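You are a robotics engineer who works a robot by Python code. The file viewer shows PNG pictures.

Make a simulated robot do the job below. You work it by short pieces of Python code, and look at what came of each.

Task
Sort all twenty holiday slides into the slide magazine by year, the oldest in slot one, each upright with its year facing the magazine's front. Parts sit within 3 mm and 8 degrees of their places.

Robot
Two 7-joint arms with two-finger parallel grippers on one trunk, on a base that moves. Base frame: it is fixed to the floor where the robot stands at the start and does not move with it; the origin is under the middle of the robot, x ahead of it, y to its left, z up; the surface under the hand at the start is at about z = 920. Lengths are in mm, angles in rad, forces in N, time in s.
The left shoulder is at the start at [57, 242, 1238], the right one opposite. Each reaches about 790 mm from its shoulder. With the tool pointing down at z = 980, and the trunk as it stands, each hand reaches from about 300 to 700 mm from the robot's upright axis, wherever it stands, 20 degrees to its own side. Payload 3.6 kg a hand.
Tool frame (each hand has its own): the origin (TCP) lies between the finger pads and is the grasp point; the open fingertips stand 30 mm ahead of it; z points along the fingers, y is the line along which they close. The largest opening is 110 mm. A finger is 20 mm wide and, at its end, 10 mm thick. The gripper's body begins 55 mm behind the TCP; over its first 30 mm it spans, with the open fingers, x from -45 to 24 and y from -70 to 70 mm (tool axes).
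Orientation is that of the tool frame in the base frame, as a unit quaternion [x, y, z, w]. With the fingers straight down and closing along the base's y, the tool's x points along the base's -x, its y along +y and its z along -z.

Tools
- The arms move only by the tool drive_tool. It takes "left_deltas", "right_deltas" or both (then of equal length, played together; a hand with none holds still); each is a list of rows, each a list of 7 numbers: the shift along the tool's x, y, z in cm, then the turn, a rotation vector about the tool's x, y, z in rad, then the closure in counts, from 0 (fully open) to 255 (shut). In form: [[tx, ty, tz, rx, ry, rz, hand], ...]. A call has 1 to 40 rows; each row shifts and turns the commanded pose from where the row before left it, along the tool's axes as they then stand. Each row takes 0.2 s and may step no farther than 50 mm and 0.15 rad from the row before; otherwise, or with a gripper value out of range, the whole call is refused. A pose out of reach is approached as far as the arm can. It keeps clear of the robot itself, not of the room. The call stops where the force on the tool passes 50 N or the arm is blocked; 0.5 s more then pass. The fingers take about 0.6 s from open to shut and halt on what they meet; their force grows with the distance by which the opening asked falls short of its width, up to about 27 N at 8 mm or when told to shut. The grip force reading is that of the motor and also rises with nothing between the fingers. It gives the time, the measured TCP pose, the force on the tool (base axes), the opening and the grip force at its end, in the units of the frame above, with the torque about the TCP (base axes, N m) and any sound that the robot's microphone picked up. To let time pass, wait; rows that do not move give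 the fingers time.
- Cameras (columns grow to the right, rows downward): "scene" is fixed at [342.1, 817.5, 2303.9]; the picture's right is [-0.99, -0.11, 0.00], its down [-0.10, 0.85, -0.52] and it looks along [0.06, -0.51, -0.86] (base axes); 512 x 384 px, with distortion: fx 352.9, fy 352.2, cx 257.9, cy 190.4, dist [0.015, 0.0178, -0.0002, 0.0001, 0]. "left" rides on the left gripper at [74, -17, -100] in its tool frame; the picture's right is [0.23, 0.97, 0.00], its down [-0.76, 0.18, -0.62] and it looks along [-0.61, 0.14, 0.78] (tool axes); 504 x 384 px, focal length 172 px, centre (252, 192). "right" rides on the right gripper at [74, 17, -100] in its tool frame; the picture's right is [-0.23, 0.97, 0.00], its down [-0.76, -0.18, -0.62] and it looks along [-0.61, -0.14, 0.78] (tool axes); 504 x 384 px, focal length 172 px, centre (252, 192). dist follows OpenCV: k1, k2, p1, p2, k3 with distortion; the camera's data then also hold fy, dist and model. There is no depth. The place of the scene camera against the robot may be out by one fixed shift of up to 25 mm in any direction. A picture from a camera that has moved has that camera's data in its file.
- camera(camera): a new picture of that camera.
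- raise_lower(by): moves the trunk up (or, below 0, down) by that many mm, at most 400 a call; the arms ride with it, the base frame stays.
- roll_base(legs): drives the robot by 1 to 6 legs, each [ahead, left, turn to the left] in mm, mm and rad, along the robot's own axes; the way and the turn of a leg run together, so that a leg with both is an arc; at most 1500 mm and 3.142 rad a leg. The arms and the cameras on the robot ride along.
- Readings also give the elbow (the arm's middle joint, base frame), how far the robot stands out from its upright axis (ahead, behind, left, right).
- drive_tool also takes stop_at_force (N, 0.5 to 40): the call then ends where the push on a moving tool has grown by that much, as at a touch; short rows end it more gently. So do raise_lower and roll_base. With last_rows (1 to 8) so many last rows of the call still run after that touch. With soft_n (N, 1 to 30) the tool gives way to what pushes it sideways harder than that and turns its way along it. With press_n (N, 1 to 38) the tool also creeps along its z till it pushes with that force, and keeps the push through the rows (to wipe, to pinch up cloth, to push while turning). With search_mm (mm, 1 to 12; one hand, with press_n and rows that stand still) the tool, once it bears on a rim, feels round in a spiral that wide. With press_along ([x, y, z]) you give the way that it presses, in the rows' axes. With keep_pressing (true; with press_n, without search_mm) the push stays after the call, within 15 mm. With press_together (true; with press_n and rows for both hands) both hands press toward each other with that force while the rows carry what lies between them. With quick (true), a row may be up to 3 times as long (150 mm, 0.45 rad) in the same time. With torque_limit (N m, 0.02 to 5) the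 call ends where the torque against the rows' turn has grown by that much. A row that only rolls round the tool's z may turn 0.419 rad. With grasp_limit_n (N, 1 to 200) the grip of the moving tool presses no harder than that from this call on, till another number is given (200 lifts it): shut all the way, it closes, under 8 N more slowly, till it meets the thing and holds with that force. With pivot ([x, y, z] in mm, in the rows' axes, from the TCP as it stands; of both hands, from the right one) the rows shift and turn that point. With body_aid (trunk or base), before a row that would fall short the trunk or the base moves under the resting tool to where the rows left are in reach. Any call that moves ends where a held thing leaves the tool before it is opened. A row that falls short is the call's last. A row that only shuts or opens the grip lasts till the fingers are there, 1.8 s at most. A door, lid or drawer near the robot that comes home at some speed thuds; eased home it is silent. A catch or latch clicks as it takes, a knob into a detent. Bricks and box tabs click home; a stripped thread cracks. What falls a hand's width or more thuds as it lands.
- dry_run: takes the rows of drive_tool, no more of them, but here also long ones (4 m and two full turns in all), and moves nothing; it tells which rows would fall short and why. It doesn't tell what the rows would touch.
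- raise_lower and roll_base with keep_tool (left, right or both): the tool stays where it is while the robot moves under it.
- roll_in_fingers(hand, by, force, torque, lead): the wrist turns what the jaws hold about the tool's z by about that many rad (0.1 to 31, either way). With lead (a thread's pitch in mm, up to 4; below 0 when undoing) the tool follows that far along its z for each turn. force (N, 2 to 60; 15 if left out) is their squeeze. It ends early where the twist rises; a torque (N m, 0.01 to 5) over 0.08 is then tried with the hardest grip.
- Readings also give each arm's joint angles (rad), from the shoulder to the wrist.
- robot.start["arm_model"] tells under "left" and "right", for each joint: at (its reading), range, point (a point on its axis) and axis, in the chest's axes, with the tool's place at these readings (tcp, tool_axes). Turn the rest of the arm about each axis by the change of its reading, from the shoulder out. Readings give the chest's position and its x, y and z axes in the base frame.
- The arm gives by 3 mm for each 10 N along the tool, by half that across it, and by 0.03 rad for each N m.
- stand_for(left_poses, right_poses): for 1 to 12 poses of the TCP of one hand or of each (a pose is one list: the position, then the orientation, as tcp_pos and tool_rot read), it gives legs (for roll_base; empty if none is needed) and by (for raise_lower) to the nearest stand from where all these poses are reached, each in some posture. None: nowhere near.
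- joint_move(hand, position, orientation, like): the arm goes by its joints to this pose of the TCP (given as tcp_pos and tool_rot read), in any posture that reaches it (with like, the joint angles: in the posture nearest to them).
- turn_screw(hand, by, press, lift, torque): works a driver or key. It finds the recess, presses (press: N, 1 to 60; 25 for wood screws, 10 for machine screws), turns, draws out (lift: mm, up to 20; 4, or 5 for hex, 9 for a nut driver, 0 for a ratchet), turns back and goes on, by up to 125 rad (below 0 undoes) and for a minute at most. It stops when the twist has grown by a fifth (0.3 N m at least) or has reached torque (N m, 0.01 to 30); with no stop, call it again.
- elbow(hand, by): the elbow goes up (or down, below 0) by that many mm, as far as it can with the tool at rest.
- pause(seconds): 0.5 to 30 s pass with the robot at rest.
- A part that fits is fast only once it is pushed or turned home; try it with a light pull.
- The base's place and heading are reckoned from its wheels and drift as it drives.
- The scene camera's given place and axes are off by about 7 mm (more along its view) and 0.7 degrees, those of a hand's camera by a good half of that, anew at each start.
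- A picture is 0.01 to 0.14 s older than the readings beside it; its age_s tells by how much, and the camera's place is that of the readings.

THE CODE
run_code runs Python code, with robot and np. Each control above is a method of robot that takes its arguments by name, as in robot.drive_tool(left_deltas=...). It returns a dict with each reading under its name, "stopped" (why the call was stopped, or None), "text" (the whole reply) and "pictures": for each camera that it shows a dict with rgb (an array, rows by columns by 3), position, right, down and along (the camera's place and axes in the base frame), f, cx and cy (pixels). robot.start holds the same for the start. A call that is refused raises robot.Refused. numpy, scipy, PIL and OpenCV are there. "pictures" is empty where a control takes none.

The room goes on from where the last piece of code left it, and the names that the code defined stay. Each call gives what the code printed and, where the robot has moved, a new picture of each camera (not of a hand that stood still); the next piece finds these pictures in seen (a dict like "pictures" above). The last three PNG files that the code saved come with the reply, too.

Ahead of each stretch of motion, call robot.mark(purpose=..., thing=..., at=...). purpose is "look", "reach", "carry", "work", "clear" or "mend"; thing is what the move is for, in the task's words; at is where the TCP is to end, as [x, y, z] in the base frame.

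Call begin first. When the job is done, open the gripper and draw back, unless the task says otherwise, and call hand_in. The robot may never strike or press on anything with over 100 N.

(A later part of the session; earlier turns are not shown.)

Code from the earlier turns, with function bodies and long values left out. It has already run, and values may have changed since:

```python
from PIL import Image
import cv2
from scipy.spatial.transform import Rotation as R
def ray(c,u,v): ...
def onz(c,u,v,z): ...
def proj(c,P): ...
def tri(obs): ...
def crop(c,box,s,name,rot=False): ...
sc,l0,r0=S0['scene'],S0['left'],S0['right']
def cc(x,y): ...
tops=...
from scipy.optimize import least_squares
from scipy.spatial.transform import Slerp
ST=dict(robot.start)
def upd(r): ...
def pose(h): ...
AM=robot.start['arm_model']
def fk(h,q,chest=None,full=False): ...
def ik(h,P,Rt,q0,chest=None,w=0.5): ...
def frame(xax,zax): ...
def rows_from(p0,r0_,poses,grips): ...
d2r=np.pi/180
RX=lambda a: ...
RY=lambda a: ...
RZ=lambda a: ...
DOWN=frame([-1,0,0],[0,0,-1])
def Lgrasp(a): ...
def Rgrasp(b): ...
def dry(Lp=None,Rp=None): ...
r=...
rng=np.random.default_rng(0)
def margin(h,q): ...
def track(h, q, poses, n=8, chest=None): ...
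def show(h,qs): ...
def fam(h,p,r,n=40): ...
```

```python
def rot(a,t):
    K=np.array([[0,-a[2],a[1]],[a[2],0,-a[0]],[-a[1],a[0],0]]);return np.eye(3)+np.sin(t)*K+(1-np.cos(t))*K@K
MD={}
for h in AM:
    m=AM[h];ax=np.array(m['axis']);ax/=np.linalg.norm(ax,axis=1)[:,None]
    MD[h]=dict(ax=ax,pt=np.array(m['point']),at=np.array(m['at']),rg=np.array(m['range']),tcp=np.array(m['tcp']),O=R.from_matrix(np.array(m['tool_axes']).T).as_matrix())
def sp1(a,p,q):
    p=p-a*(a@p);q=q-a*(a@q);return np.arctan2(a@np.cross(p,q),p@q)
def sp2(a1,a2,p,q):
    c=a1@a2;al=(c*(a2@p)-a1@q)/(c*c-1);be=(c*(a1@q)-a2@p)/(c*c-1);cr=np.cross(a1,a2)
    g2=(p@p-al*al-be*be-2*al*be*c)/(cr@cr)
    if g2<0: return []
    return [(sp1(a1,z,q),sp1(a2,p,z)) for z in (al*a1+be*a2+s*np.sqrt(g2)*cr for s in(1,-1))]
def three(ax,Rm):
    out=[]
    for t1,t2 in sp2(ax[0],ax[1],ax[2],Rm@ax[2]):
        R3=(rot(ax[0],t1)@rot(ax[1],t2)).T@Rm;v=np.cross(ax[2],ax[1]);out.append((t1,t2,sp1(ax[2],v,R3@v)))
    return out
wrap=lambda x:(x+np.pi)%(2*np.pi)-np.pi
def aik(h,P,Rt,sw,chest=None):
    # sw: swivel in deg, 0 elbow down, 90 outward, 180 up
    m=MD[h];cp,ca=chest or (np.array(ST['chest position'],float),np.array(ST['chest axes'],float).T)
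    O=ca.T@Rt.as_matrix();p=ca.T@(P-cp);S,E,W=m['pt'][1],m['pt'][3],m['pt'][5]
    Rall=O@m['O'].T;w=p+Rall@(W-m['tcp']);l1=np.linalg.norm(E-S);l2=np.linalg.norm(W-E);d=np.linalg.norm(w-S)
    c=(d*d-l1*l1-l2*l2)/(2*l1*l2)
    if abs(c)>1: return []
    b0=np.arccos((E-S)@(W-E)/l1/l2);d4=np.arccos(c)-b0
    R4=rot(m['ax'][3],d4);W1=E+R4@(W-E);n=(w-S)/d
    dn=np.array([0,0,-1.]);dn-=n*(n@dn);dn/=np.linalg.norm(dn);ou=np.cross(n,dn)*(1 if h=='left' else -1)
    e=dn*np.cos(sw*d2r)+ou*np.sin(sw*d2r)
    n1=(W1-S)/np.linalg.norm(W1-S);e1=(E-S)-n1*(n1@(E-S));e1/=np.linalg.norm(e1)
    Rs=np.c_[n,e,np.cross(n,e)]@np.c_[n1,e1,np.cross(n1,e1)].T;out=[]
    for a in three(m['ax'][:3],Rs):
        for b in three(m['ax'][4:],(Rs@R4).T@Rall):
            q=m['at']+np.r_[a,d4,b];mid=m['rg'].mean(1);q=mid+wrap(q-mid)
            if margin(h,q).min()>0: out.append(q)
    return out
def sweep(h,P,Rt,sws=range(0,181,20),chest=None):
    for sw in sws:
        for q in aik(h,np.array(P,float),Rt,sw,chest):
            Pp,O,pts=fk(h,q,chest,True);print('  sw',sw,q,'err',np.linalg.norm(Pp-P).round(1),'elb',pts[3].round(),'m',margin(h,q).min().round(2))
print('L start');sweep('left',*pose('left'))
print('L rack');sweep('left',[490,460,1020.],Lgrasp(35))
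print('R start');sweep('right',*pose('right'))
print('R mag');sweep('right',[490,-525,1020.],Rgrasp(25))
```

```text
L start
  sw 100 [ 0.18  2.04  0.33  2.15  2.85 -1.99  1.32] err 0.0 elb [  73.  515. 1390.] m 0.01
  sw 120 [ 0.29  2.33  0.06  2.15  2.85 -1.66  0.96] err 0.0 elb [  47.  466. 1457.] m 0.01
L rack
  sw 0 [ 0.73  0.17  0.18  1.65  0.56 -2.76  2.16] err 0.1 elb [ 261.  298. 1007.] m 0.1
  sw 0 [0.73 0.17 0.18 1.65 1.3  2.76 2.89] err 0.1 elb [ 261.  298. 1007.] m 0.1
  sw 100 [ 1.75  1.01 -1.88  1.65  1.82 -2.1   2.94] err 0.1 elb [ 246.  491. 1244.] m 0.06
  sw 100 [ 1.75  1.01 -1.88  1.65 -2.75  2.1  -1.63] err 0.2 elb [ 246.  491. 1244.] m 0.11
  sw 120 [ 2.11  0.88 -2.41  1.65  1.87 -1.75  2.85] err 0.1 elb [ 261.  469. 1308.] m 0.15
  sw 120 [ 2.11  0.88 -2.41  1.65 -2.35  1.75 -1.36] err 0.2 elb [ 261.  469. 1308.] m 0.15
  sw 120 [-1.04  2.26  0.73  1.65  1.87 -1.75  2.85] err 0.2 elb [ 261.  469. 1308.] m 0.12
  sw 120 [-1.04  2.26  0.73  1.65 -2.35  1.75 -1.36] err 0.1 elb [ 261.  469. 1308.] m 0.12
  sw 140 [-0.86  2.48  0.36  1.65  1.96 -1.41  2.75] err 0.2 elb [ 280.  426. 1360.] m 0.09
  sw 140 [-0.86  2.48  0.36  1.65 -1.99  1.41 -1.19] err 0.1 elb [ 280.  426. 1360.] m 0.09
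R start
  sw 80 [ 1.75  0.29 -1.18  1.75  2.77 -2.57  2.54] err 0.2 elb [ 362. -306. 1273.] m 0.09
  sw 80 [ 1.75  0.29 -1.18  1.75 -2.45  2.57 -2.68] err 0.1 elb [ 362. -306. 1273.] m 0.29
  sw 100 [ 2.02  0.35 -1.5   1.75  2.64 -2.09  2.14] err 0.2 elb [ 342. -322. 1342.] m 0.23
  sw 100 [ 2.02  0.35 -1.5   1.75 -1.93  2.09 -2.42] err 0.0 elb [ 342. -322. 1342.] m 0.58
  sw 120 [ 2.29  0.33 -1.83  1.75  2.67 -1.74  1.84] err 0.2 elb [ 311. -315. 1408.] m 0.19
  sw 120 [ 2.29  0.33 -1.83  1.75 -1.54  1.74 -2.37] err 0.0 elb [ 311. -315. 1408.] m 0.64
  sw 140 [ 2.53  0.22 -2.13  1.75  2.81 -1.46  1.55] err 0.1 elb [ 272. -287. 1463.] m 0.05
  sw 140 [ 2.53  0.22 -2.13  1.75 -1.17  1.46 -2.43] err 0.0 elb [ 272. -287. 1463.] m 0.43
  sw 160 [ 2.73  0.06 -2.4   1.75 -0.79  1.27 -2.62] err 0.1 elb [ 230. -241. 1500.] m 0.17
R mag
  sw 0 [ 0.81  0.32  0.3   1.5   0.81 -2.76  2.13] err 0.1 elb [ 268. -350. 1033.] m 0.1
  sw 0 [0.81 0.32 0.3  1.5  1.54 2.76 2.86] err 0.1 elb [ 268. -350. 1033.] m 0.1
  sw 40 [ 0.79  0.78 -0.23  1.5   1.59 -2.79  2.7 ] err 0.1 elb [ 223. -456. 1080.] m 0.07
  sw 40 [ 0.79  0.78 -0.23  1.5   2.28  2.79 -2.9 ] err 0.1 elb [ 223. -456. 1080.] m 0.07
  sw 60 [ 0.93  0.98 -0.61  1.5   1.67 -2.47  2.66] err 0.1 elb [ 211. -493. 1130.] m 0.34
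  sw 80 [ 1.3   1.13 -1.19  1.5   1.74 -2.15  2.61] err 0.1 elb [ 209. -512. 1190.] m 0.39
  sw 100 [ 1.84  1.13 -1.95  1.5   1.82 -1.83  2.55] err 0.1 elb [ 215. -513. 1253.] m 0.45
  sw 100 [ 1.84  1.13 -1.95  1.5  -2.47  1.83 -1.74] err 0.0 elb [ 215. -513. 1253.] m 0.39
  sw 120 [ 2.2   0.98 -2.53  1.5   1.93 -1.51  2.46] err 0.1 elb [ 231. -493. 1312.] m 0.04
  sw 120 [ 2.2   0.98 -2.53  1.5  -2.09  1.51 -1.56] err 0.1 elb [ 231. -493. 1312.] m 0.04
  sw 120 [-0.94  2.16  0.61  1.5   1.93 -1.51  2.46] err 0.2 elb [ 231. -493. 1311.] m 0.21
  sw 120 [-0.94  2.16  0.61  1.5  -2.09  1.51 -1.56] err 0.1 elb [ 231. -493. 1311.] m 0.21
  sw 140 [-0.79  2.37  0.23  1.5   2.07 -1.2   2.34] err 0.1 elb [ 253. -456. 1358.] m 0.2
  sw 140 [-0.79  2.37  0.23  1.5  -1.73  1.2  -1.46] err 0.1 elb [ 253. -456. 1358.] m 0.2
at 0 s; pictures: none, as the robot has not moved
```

```python
print(tri([(sc,241.5,109),(r0,101,207.5)]),tri([(sc,244,100),(r0,79,211)]))
for z in (950,960,970,980):
    print(z,[onz(r0,15+x/10,135+y/10,z).round() for x,y in((415,298),(860,725),(160,345),(640,760))])
from scipy.interpolate import CubicSpline, PchipInterpolator
GR={'left':0.,'right':0.}
def path(p0,r0_,wps,vmax=42.,wmax=0.125,blend=60.,n=None,nmin=3):
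    """wps: list of (pos,rot[,blend]); corners are rounded; eased timing; returns list of poses"""
    P=[np.array(p0,float)]+[np.array(w[0],float) for w in wps];Q=[r0_]+[w[1] for w in wps]
    B=[0]+[(w[2] if len(w)>2 else blend) for w in wps]
    # 6-vector polyline: position and rotation vector relative to the start
    V=[np.r_[p,(q*r0_.inv()).as_rotvec()] for p,q in zip(P,Q)]
    pts=[V[0]]
    for i in range(1,len(V)-1):
        la=max(np.linalg.norm((V[i]-V[i-1])[:3]),1e-6);lb=max(np.linalg.norm((V[i+1]-V[i])[:3]),1e-6)
        a=V[i]+(V[i-1]-V[i])*min(B[i]/la,0.5 if i>1 else 0.95);b=V[i]+(V[i+1]-V[i])*min(B[i]/lb,0.5 if i<len(V)-2 else 0.95)
        for s in np.linspace(0,1,15): pts.append((1-s)**2*a+2*s*(1-s)*V[i]+s*s*b)
    pts.append(V[-1]);pts=np.array(pts);D=np.diff(pts,axis=0)
    c=np.r_[0,np.cumsum(np.maximum(np.linalg.norm(D[:,:3],axis=1)/vmax,np.linalg.norm(D[:,3:],axis=1)/wmax)+1e-9)]
    if n is None: n=max(nmin,int(np.ceil(c[-1]+2)))
    k=np.arange(n)+0.5;v=np.minimum(1,np.minimum(k/2.0,(n-k)/2.5));s=np.cumsum(v)/v.sum()*c[-1]
    X=np.stack([np.interp(s,c,pts[:,j]) for j in range(6)],1)
    return [(x[:3],R.from_rotvec(x[3:])*r0_) for x in X]
def g_of(mm): return float(np.clip(255*(1-mm/110.),0,255))
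def mkrows(h,wps,g=None,n=None,start=None,**kw):
    p0,r_=start or pose(h);ps=path(p0,r_,wps,n=n,**kw);g=GR[h] if g is None else g
    gs=[g]*len(ps) if np.isscalar(g) else g(len(ps))
    return rows_from(p0,r_,ps,gs)
def brief(r):
    upd(r);s=f"t={r.get('t')} stopped={r.get('stopped')}"
    for h in('left','right'):
        if h+'_tcp_pos' in r: s+=f"\n {h}: {r[h+'_tcp_pos']} {r[h+'_tool_rot']} F={r[h+'_force']} open={r[h+'_opening']} q={r.get(h+'_joint angles')}"
    print(s)
LA=(np.array([445,405,1085.]),RY(-40)*DOWN);LB=(np.array([445,560,1085.]),RY(-40)*DOWN)
RA=(np.array([405,-530,1055.]),RZ(-50)*DOWN)
rr=mkrows('right',[(np.array([390,-330,1130.]),RZ(-35)*DOWN,120),RA]);lr=mkrows('left',[LA],n=len(rr))
print(len(rr));print(robot.dry_run(left_deltas=lr,right_deltas=rr)['text'])
```

```text
(array([ 570.34, -504.81,  941.91]), [2.74034594085227, 6.726530184747777]) (array([ 561.54, -556.3 ,  955.34]), [2.812114629362355, 7.473766631832385])
950 [array([ 424., -510.,  950.]), array([ 562., -513.,  950.]), array([ 421., -579.,  950.]), array([ 559., -584.,  950.])]
960 [array([ 421., -496.,  960.]), array([ 555., -499.,  960.]), array([ 418., -563.,  960.]), array([ 552., -568.,  960.])]
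970 [array([ 419., -482.,  970.]), array([ 548., -485.,  970.]), array([ 416., -547.,  970.]), array([ 546., -552.,  970.])]
980 [array([ 416., -468.,  980.]), array([ 542., -471.,  980.]), array([ 413., -531.,  980.]), array([ 540., -536.,  980.])]
15
every row is in reach
at 0 s; pictures: scene
```

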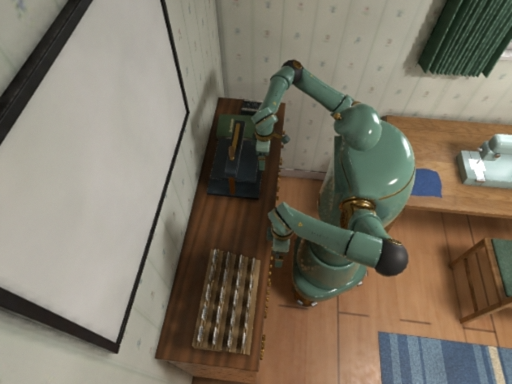

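```python
RA=(np.array([410,-530,1035.]),RZ(-50)*DOWN)
rr=mkrows('right',[(np.array([390,-330,1130.]),RZ(-35)*DOWN,120),RA]);lr=mkrows('left',[LA],n=len(rr))
robot.mark(purpose='look',thing='years on the slides and slots of the slide magazine',at=RA[0].tolist())
r=robot.drive_tool(left_deltas=lr,right_deltas=rr);brief(r);print(r['text']);print(r['pictures'].keys())
l1=robot.camera(camera='left')['pictures']['left'];r1=robot.camera(camera='right')['pictures']['right']
crop(l1,(0,0,504,280),3,'a.png',True);crop(r1,(100,30,400,260),5,'b.png',True)
```

```text
t=3.6 stopped=None
 left: [444.0, 404.2, 1085.7] [-0.001, 0.939, 0.0, 0.343] F=[0.4, 0.7, -0.6] open=110.2 q=[0.312, 1.721, -0.319, 2.257, 1.363, -1.021, 1.154]
 right: [410.3, -532.0, 1035.1] [0.423, 0.906, 0.001, 0.0] F=[0.0, -0.2, -0.3] open=110.1 q=[2.0, 1.452, -1.969, 1.616, -2.098, 1.805, -2.679]
t: 3.6
left_tcp_pos: [444.0, 404.2, 1085.7]
left_tool_rot: [-0.001, 0.939, 0.0, 0.343]
left_force: [0.4, 0.7, -0.6]
left_ft_torque: [0.0, 0.0, -0.01]
left_opening: 110.2
left_grip_force: 0.0
left_joint angles: [0.312, 1.721, -0.319, 2.257, 1.363, -1.021, 1.154]
left_elbow: [78.3, 554.5, 1280.3]
right_tcp_pos: [410.3, -532.0, 1035.1]
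right_tool_rot: [0.423, 0.906, 0.001, 0.0]
right_force: [0.0, -0.2, -0.3]
right_ft_torque: [-0.01, 0.0, 0.03]
right_opening: 110.1
right_grip_force: 0.0
right_joint angles: [2.0, 1.452, -1.969, 1.616, -2.098, 1.805, -2.679]
right_elbow: [121.6, -548.7, 1246.7]
left joints allow a turn about the tool's z of: [5.585, -1.745]
right joints allow a turn about the tool's z of: [5.585, -0.349]
trunk travel left (down, up): [-353.0, 410.0]
robot x, y, heading: [-4.1, 1.2, -0.002]
stands out: [471.0, 281.0, 622.0, 616.0]
chest position: [37.6, -0.2, 1238.7]
chest axes: [[0.9945, 0.0, -0.1047], [0.0, 1.0, 0.0], [0.1047, 0.0, 0.9945]]
dict_keys([])
at 4 s; pictures: scene, right, left, a.png, b.png
```

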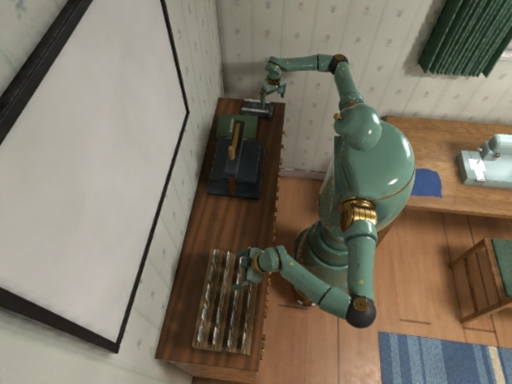

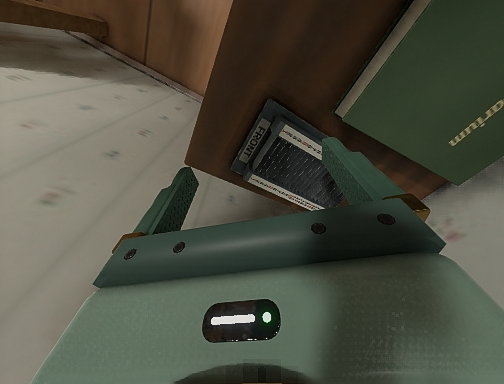

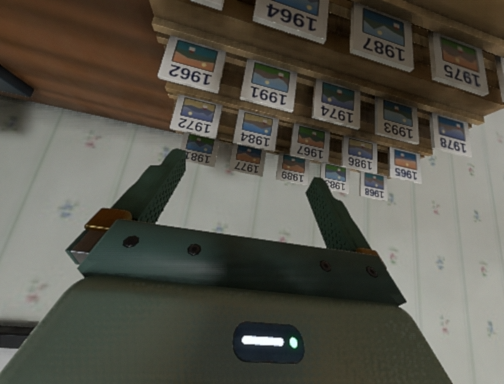

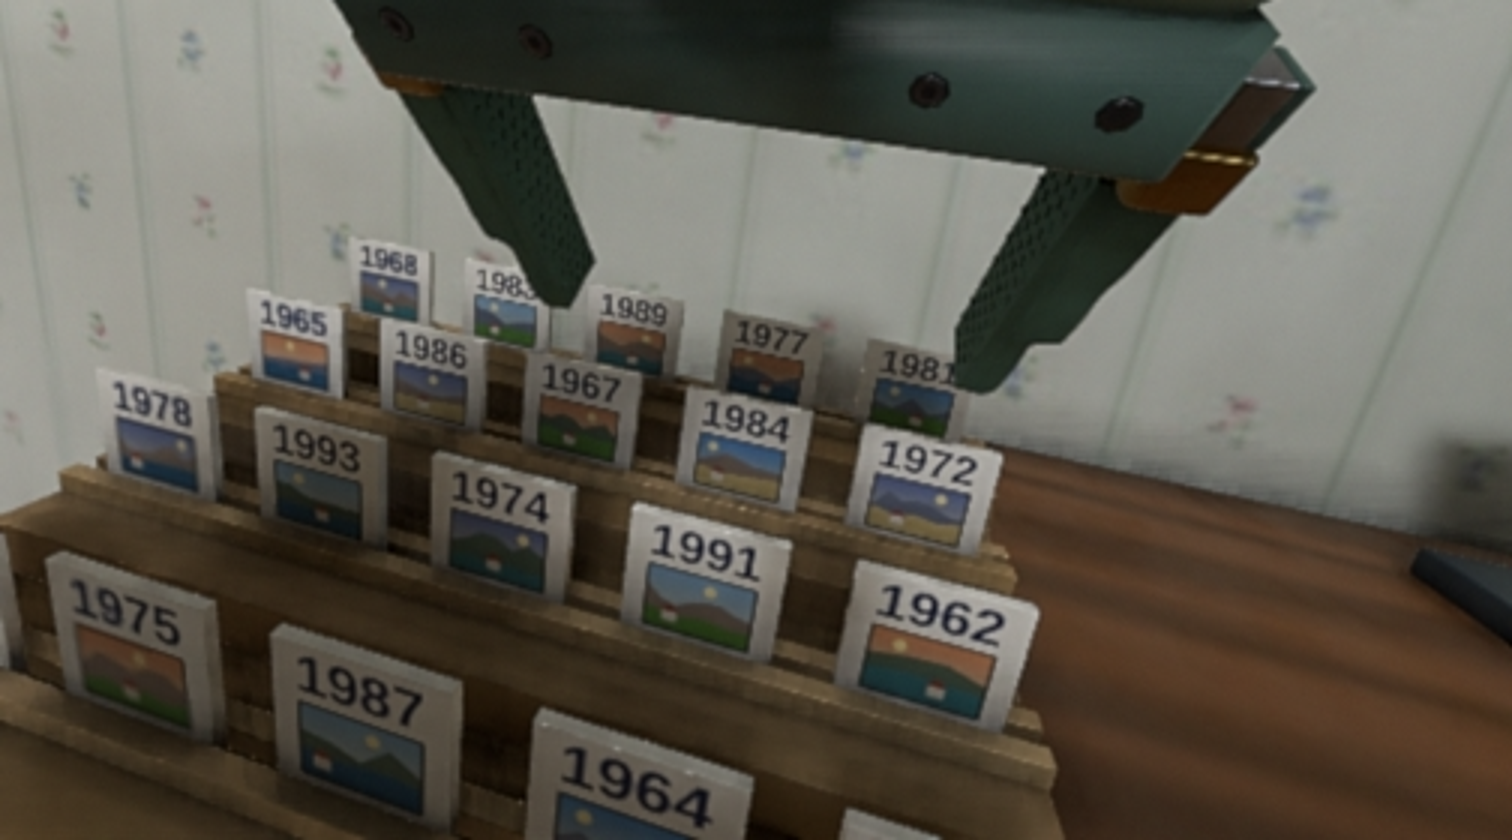

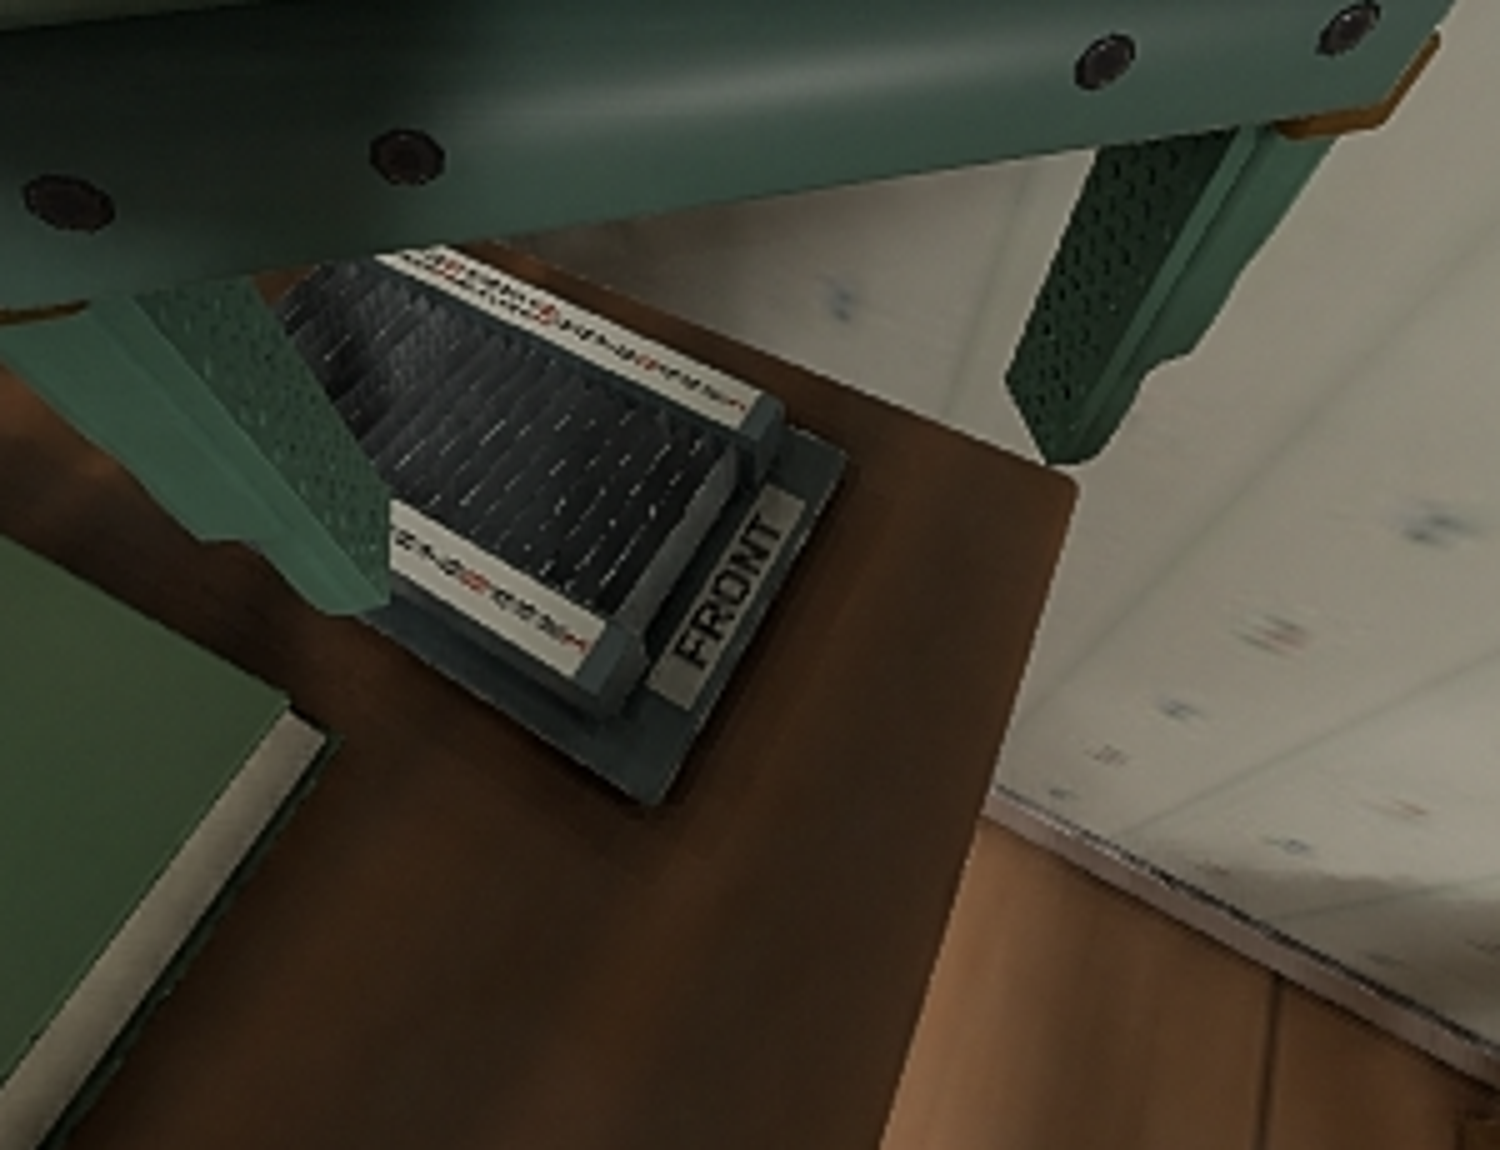

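```python
def b1(x,y): return (400-x/5,260-y/5)
def b0(x,y): return (15+x/10,135+y/10)
for n,a,b in [('base FL',(655,805),(480,148)),('base FR',(848,455),(120,215)),('nearstrip front out',(572,678),(432,292)),('nearstrip front in',(607,622),(388,305)),('farstrip front in',(740,428),(185,340)),('farstrip front out',(762,392),(138,352))]:
    print(n,tri([(r1,*b1(*a)),(r0,*b0(*b))]))
print('table corner',tri([(r1,*b1(1078,480)),(r0,0,130.5)]))
def rect(c,z,x0,x1,y0,y1,s=8,gain=1.0):
    xs=np.arange(x0,x1,1/s);ys=np.arange(y1,y0,-1/s)
    X,Y=np.meshgrid(xs,ys);uv=proj(c,np.c_[X.ravel(),Y.ravel(),np.full(X.size,z)]).astype(np.float32)
    im=cv2.remap(c['rgb'],uv[:,0].reshape(X.shape),uv[:,1].reshape(X.shape),cv2.INTER_CUBIC)
    return (255*(im/255.)**(1/gain)).astype(np.uint8)
Image.fromarray(rect(r1,950,400,590,-600,-490,8,1.6)).save('a.png')
crop(l1,(130,0,504,210),4,'b.png',True)
im=Image.fromarray((255*(r1['rgb']/255.)**0.6).astype(np.uint8)).crop((225,90,355,220)).resize((1300,1300),Image.BICUBIC).rotate(180);im.save('c.png')
```

```text
base FL (array([ 404.75, -489.62,  928.57]), [3.248940996961449, 1.855386850974523])
base FR (array([ 400.41, -589.93,  926.8 ]), [3.153522901232874, 2.3921203324684535])
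nearstrip front out (array([ 426.42, -498.35,  955.77]), [4.081362843764807, 2.077994458709478])
nearstrip front in (array([ 426.66, -511.41,  955.47]), [3.6584961922124504, 1.936756894079662])
farstrip front in (array([ 423.97, -568.31,  953.63]), [3.1793590574897825, 1.972433464003989])
farstrip front out (array([ 423.53, -579.6 ,  955.21]), [3.0238392828455516, 1.922206550861671])
table corner (array([ 337.25, -639.16,  888.37]), [1.7945626715697025, 1.954877946666981])
at 4 s; pictures: a.png, b.png, c.png
```

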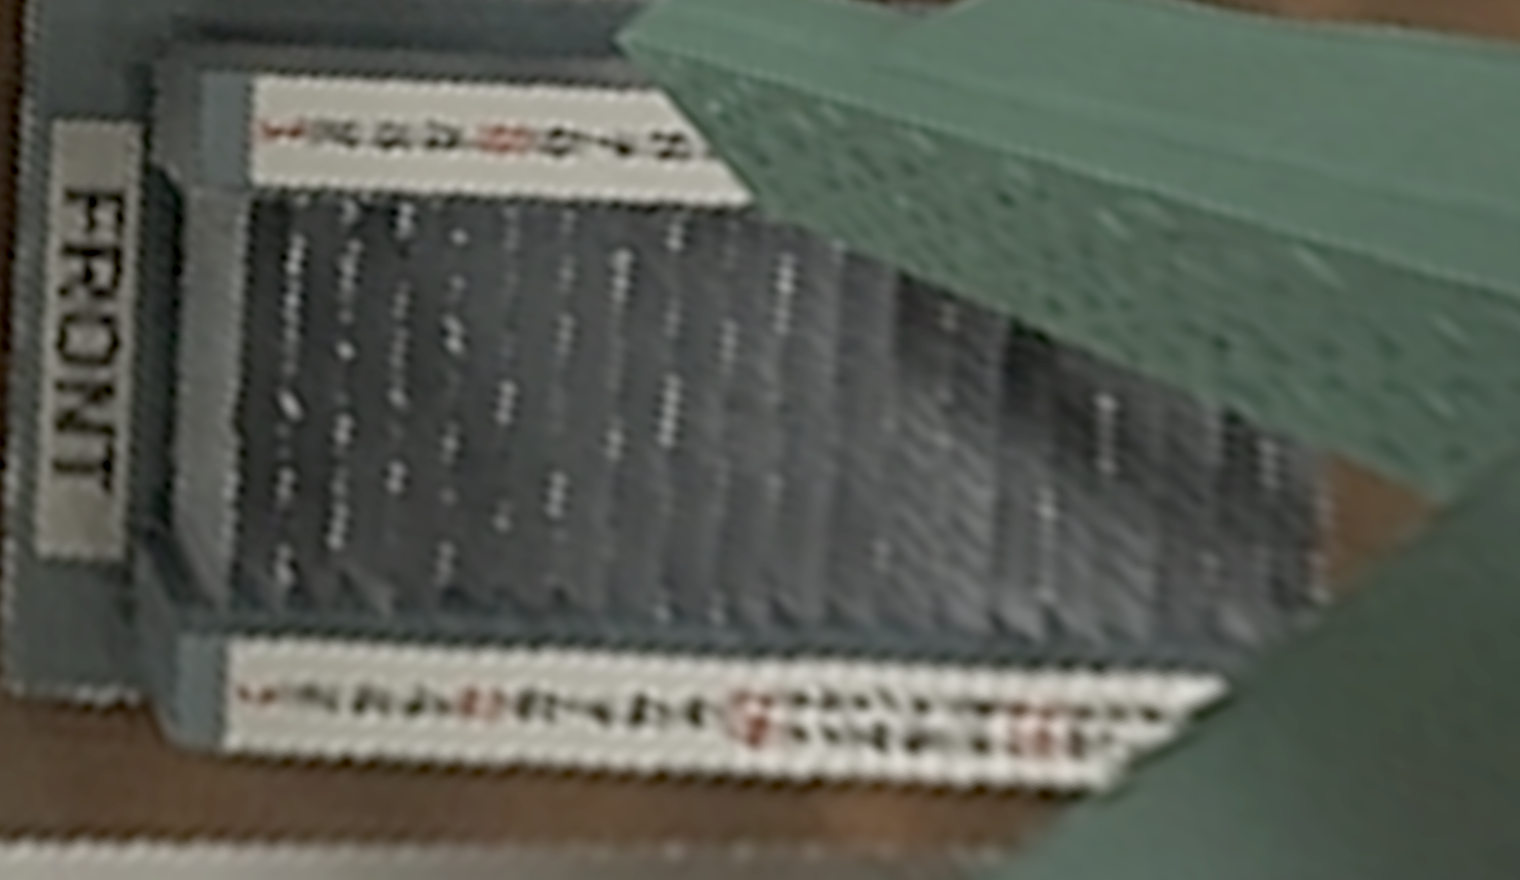

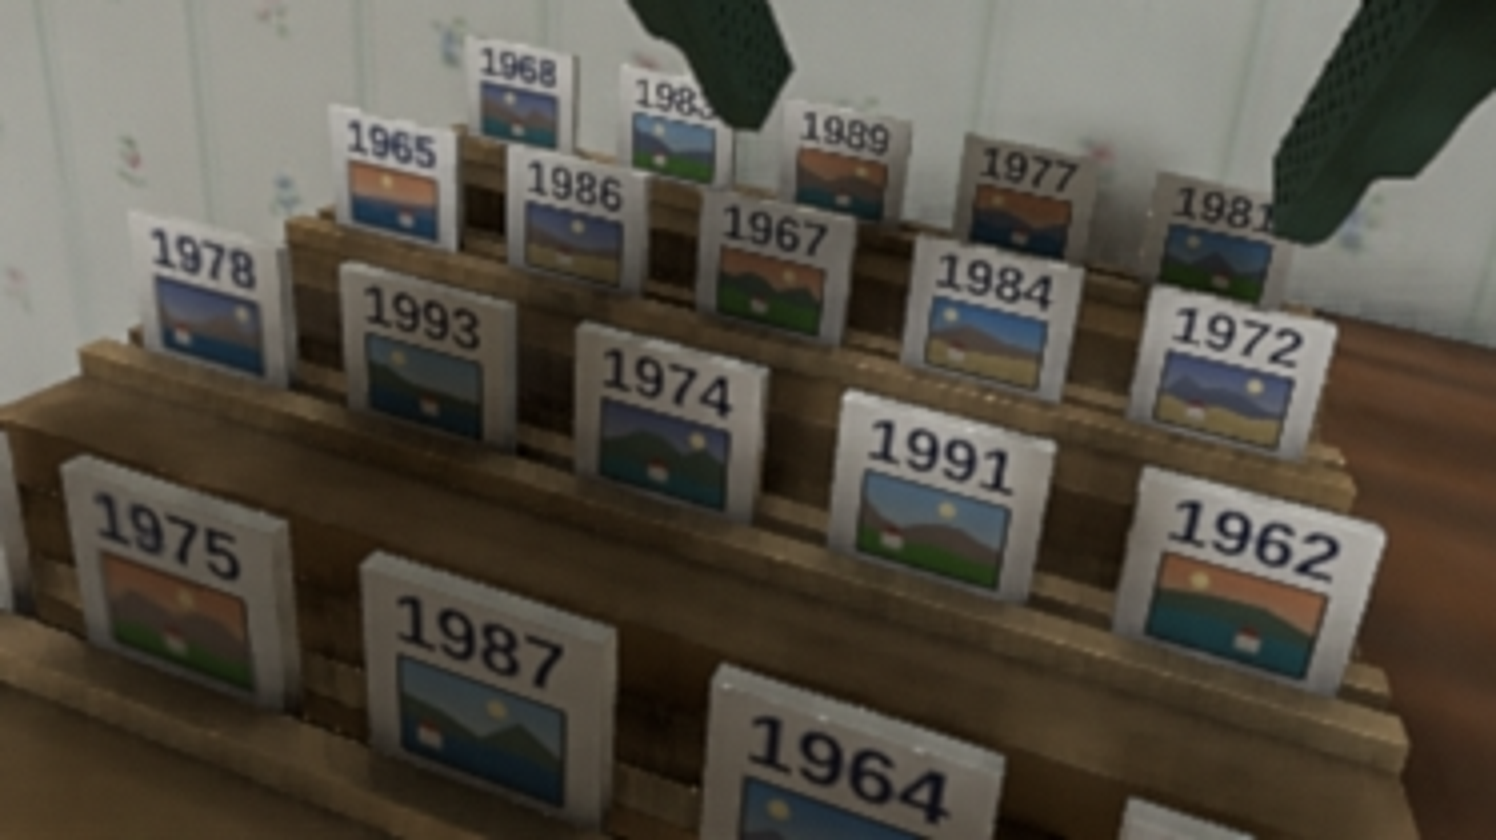

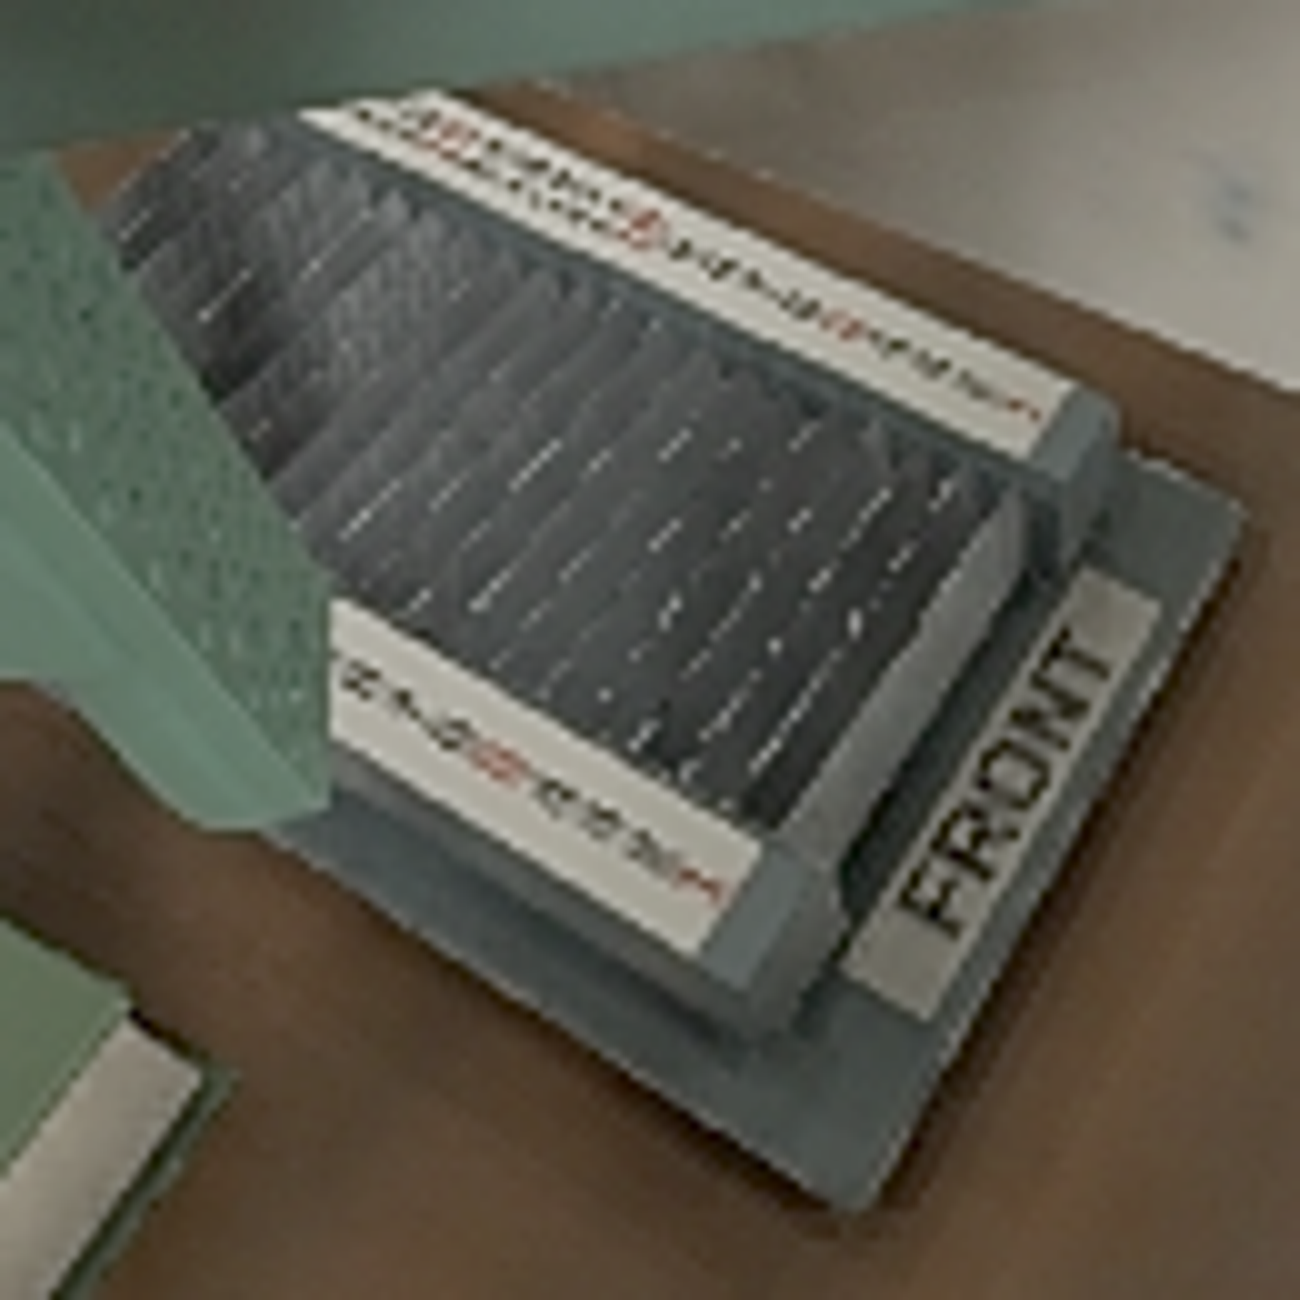

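```python
G0=Rgrasp(0)
def dryR(wps):
    rr=mkrows('right',wps);r=robot.dry_run(right_deltas=rr);return len(rr),r['text'][:260]
via=[(np.array([400,-400,1110.]),RZ(-75)*DOWN,100),(np.array([400,-50,1110.]),G0,100)]
for x,z in((387,995),(436,1015),(485,1035),(534,1055)):
    for y in (50,100,150,200):
        print(x,y,round(np.hypot(x-57,y+242)),dryR(via+[(np.array([x,y,z+60.]),G0,20),(np.array([x,y,z*1.]),G0)]))
for x in (400,467,534):
    for y in (-550,-600,-650):
        print(x,y,round(np.hypot(x-57,y+242)),dryR([(np.array([x,y,1070.]),G0,20),(np.array([x,y,1005.]),G0)]))
LB=(np.array([388,507,1077.]),RY(-45)*DOWN)
print(robot.dry_run(left_deltas=mkrows('left',[LB]))['text'])
```

```text
387 50 441 (18, 'every row is in reach')
387 100 475 (19, 'every row is in reach')
387 150 512 (21, 'every row is in reach')
387 200 552 (22, 'right hand would fall short: row 20 (row 20: joint 2 at its end (1 is at the shoulder); short by 12.0 mm and 0.0 rad; no clear posture reaches the last pose from here; it does with the base 71.0 mm ahead and 71.0 to the left; it does with the tool turned by [0')
436 50 478 (18, 'every row is in reach')
436 100 510 (19, 'every row is in reach')
436 150 545 (21, 'every row is in reach')
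436 200 582 (22, 'right hand would fall short: row 20 (row 20: joint 2 at its end (1 is at the shoulder); short by 36.0 mm and 0.0 rad; no clear posture reaches the last pose from here; it does with the base 71.0 mm ahead and 71.0 to the left; it does with the tool turned by [0')
485 50 518 (19, 'every row is in reach')
485 100 548 (20, 'every row is in reach')
485 150 580 (21, 'every row is in reach')
485 200 615 (22, 'right hand would fall short: row 19, 20 (row 19: joint 2 at its end (1 is at the shoulder); short by 19.0 mm and 0.0 rad; no clear posture reaches the last pose from here; it does with the base 71.0 mm ahead and 71.0 to the left; it does with the tool turned b')
534 50 559 (19, 'every row is in reach')
534 100 587 (20, 'every row is in reach')
534 150 617 (21, 'right hand would fall short: row 18, 19 (row 18: joint 2 at its end (1 is at the shoulder); short by 4.0 mm and 0.0 rad; no clear posture reaches the last pose from here; it does with the base 100.0 mm ahead and 0.0 to the left; it does with the tool turned by')
534 200 650 (22, 'right hand would fall short: row 19, 20 (row 19: joint 2 at its end (1 is at the shoulder); short by 44.0 mm and 0.0 rad; no clear posture reaches the last pose from here; it does with the base 71.0 mm ahead and 71.0 to the left; it does with the tool turned b')
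400 -550 461 (9, 'every row is in reach')
400 -600 496 (9, 'every row is in reach')
400 -650 533 (9, 'every row is in reach')
467 -550 513 (9, 'every row is in reach')
467 -600 544 (9, 'every row is in reach')
467 -650 578 (9, 'every row is in reach')
534 -550 568 (9, 'every row is in reach')
534 -600 596 (9, 'every row is in reach')
534 -650 628 (9, 'right hand would fall short: row 6, 7 (row 6: the arm is stretched; short by 9.0 mm and 0.035 rad; the last pose is in reach with the trunk moved by -150.0 mm; with body_aid the robot looks for a place from which the rows are in reach)')
every row is in reach
at 4 s; pictures: scene
```

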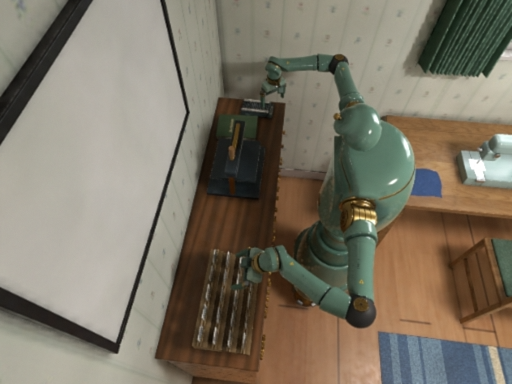

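```python
OPEN=g_of(24);GR['right']=OPEN
pre=np.array([432,100,1050.])
wp=[(np.array([405,-400,1110.]),RZ(-70)*DOWN,100),(np.array([405,-10,1110.]),G0,90),(pre,G0)]
rr=mkrows('right',wp,g=lambda n:np.minimum(OPEN,np.linspace(0,2.5*OPEN,n+1)[1:]));lr=mkrows('left',[LB],n=len(rr))
d=robot.dry_run(left_deltas=lr,right_deltas=rr);print(len(rr),d['text'])
if 'every row' in d['text']:
    robot.mark(purpose='reach',thing='holiday slide 1962',at=pre.tolist())
    r=robot.drive_tool(left_deltas=lr,right_deltas=rr);brief(r);print(r['chest position'])
    l2=robot.camera(camera='left')['pictures']['left'];r2=robot.camera(camera='right')['pictures']['right']
    crop(l2,(60,0,460,220),4,'a.png',True);crop(r2,(0,0,504,280),3,'b.png',True)
```

```text
18 every row is in reach
t=7.7 stopped=None
 left: [389.4, 505.6, 1076.0] [0.001, 0.924, 0.001, 0.382] F=[-0.2, -0.8, -0.3] open=110.2 q=[0.531, 2.122, -0.927, 2.178, 1.229, -0.25, 0.801]
 right: [430.5, 101.6, 1048.7] [0.707, 0.707, -0.003, 0.0] F=[-0.6, -0.5, 0.5] open=24.1 q=[1.791, -0.11, -1.698, 1.337, -1.972, 1.768, -0.689]
[38.0, 0.5, 1236.4]
at 8 s; pictures: scene, right, left, a.png, b.png
```

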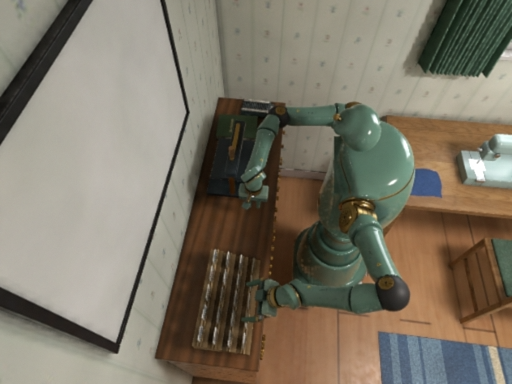

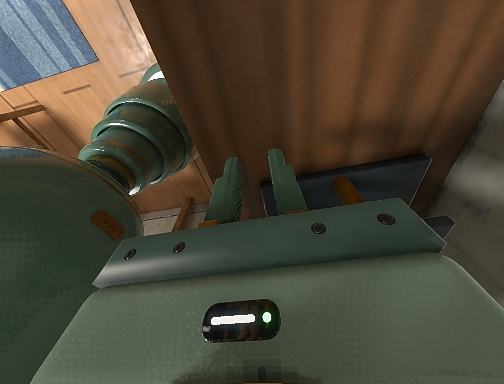

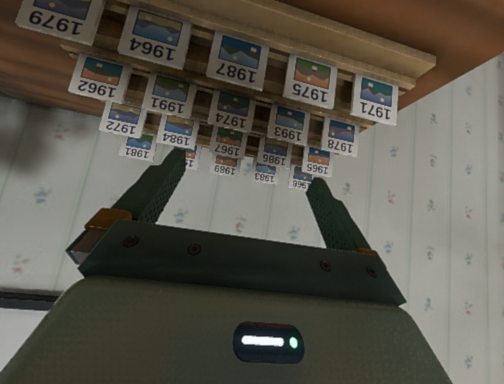

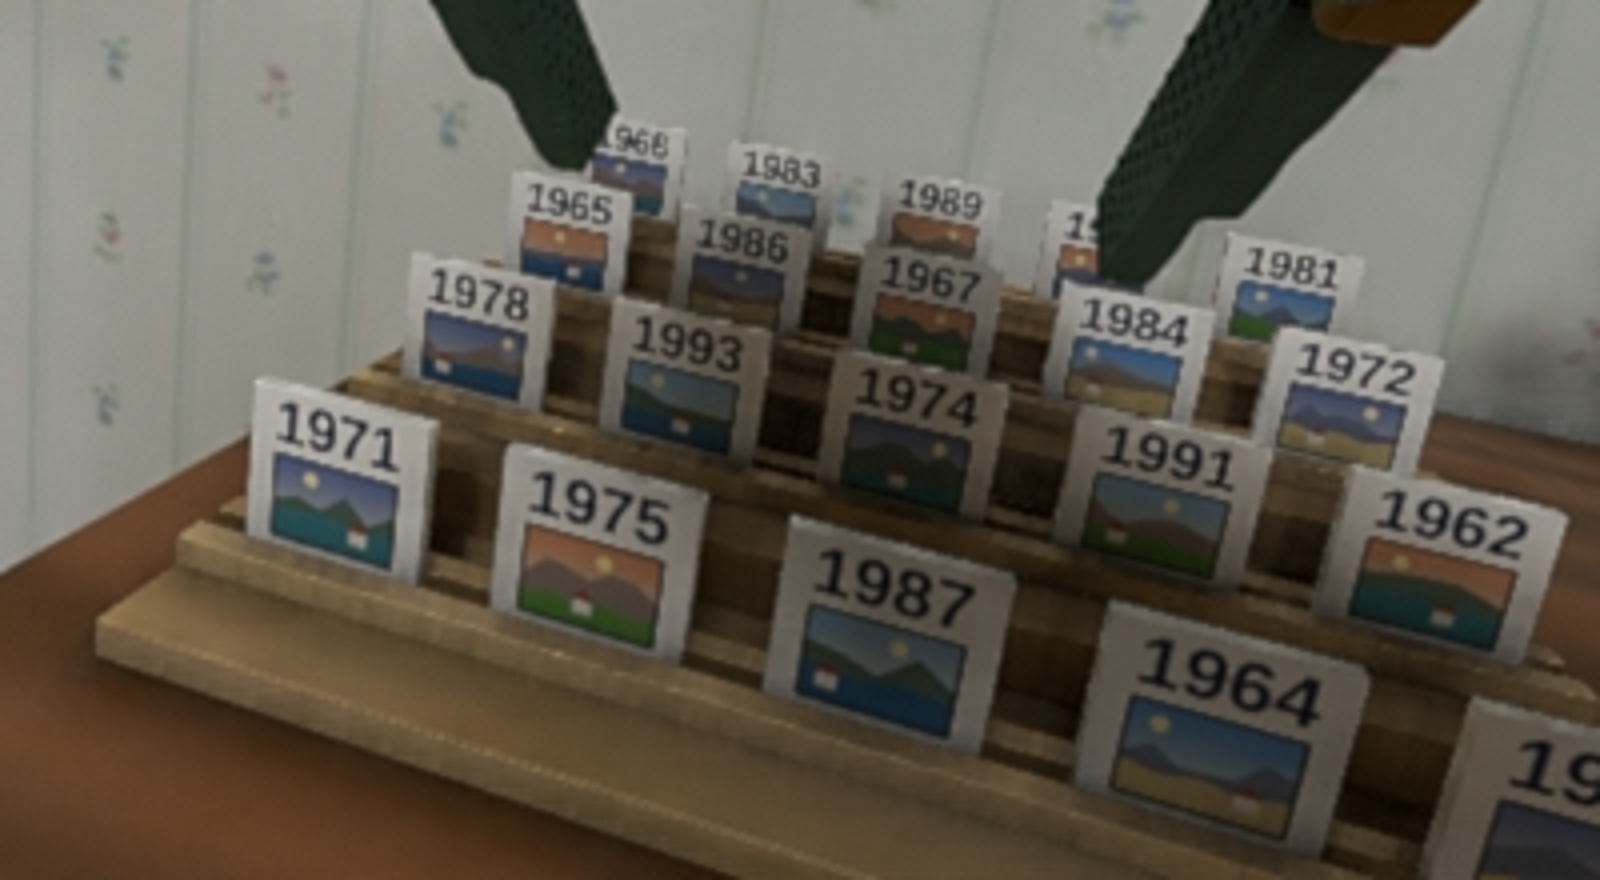

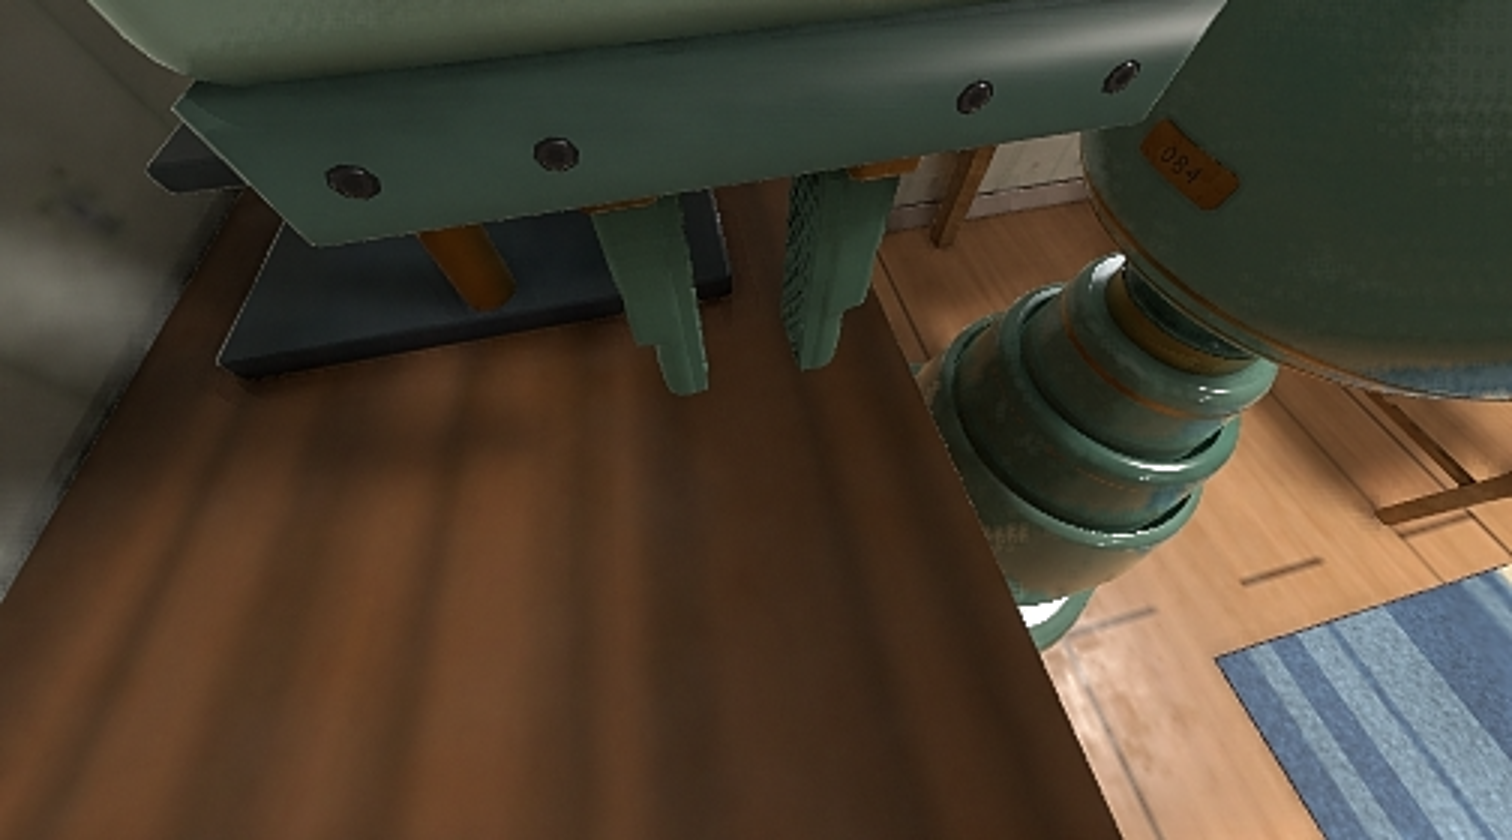

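```python
YEARS=[[1979,1964,1987,1975,1971],[1962,1991,1974,1993,1978],[1972,1984,1967,1986,1965],[1981,1977,1989,1983,1968]]
ORDER=sorted((YEARS[r][c],r,c) for r in range(4) for c in range(5));print(ORDER)
from scipy.ndimage import map_coordinates,gaussian_filter,gaussian_filter1d
def samp(img,uv,order=1): return map_coordinates(img,[uv[...,1]-.5,uv[...,0]-.5],order=order,mode='nearest')
def corr(c,e):
    # e: shift (mm) and turn (rad) in the camera's own axes
    M=np.c_[c['right'],c['down'],c['along']];U,_,Vt=np.linalg.svd(M);M=U@Vt;M2=M@R.from_rotvec(e[3:]).as_matrix()
    d=dict(c);d['position']=c['position']+M@e[:3];d['right'],d['down'],d['along']=M2.T;return d
p1=lambda x,y:(504-x/4,210-y/4);p2=lambda x,y:(460-x/4,220-y/4)
man={(0,2):([(397,655),(568,715),(562,807),(401,745)],[(808,603),(966,643),(953,737),(796,695)]),
(0,3):([(101,551),(245,600),(253,695),(111,640)],[(526,526),(664,562),(655,648),(519,610)]),
(1,0):([(1162,553),(1329,596),(1304,678),(1146,634)],[(1365,537),(1518,568),(1498,650),(1349,616)]),
(2,0):([(1164,352),(1294,380),(1280,448),(1153,418)],[(1291,386),(1411,406),(1398,472),(1280,450)]),
(1,4):([(154,275),(260,303),(265,374),(159,344)],[(424,310),(527,330),(522,399),(420,376)]),
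(2,4):([(348,165),(439,185),(438,239),(349,218)],[(523,219),(609,233),(604,288),(519,273)]),
(3,0):([(1168,222),(1272,243)],[(1235,279),(1336,294)])}
for k,(a,b) in man.items():
    print(k,[tri([(l1,*p1(*x)),(l2,*p2(*y))])[0].round(1) for x,y in zip(a,b)])
for n,a,b in(('1987TL',(362,565),(790,520)),('1987TR',(615,643),(1016,580)),('1962TL',(1143,470),(1350,470)),('1962TR',(1384,530),(1568,515)),('1991TL',(845,397),(1083,407)),('1972TR',(1336,325),(1443,362))):
    print(n,tri([(l1,*p1(*a)),(l2,*p2(*b))]))
def face(c,x,y,z,s=5,w=32,h0=-55,h1=6):
    ys=np.arange(y+w,y-w,-1/s);zs=np.arange(z+h1,z+h0,-1/s);Y,Z=np.meshgrid(ys,zs)
    uv=(proj(c,np.c_[np.full(Y.size,x),Y.ravel(),Z.ravel()])-.5).astype(np.float32)
    return cv2.remap(c['rgb'],uv[:,0].reshape(Y.shape),uv[:,1].reshape(Y.shape),cv2.INTER_LANCZOS4)
for nm,c in(('a',l1),('b',l2)):
    Image.fromarray(np.vstack([np.hstack([face(c,417+49*r,340+71*cc_,975+20*r,4) for cc_ in range(4,-1,-1)]) for r in range(3,-1,-1)])).save(nm+'.png')
```

```text
[(1962, 1, 0), (1964, 0, 1), (1965, 2, 4), (1967, 2, 2), (1968, 3, 4), (1971, 0, 4), (1972, 2, 0), (1974, 1, 2), (1975, 0, 3), (1977, 3, 1), (1978, 1, 4), (1979, 0, 0), (1981, 3, 0), (1983, 3, 3), (1984, 2, 1), (1986, 2, 3), (1987, 0, 2), (1989, 3, 2), (1991, 1, 1), (1993, 1, 3)]
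(0, 2) [array([409.8, 498.7, 964.5]), array([410.1, 462.4, 964.9]), array([408.4, 461.9, 944.1]), array([409. , 498.1, 942.4])]
(0, 3) [array([409.5, 569.6, 964.2]), array([409.8, 534. , 964.6]), array([408.9, 532.8, 942.6]), array([408.3, 568.3, 943.1])]
(1, 0) [array([461.3, 356.6, 982.5]), array([459.4, 321.6, 985.3]), array([459. , 321.3, 962.4]), array([460.9, 355.8, 959.7])]
(2, 0) [array([ 510.1,  357.4, 1001.2]), array([ 508. ,  322.1, 1003.7]), array([508.7, 320.5, 980.8]), array([510. , 356.2, 978.8])]
(1, 4) [array([460.8, 642.3, 982.3]), array([460.8, 605.2, 983.4]), array([459.4, 603.6, 961.5]), array([458.8, 640. , 961.3])]
(2, 4) [array([511.4, 642. , 999.6]), array([ 512.2,  605.5, 1000.5]), array([510.2, 604.1, 980.1]), array([509.5, 640.2, 979.4])]
(3, 0) [array([ 565.9,  357.1, 1018.9]), array([ 558.8,  322.6, 1022.4])]
1987TL (array([410.11, 505.92, 982.87]), [0.566258276286529, 0.4452287809553376])
1987TR (array([411.61, 454.62, 981.99]), [0.5801784564120757, 0.4701575772434609])
1962TL (array([463.15, 363.87, 999.9 ]), [0.5897624612786712, 0.5206629339964176])
1962TR (array([ 461.47,  313.36, 1002.07]), [0.5494800039830353, 0.4862699322911392])
1991TL (array([ 461.22,  434.67, 1000.76]), [0.02760567860733045, 0.021138768466473053])
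1972TR (array([ 514.6 ,  312.44, 1018.79]), [0.5304971271087043, 0.47748217076986366])
at 8 s; pictures: a.png, b.png
```

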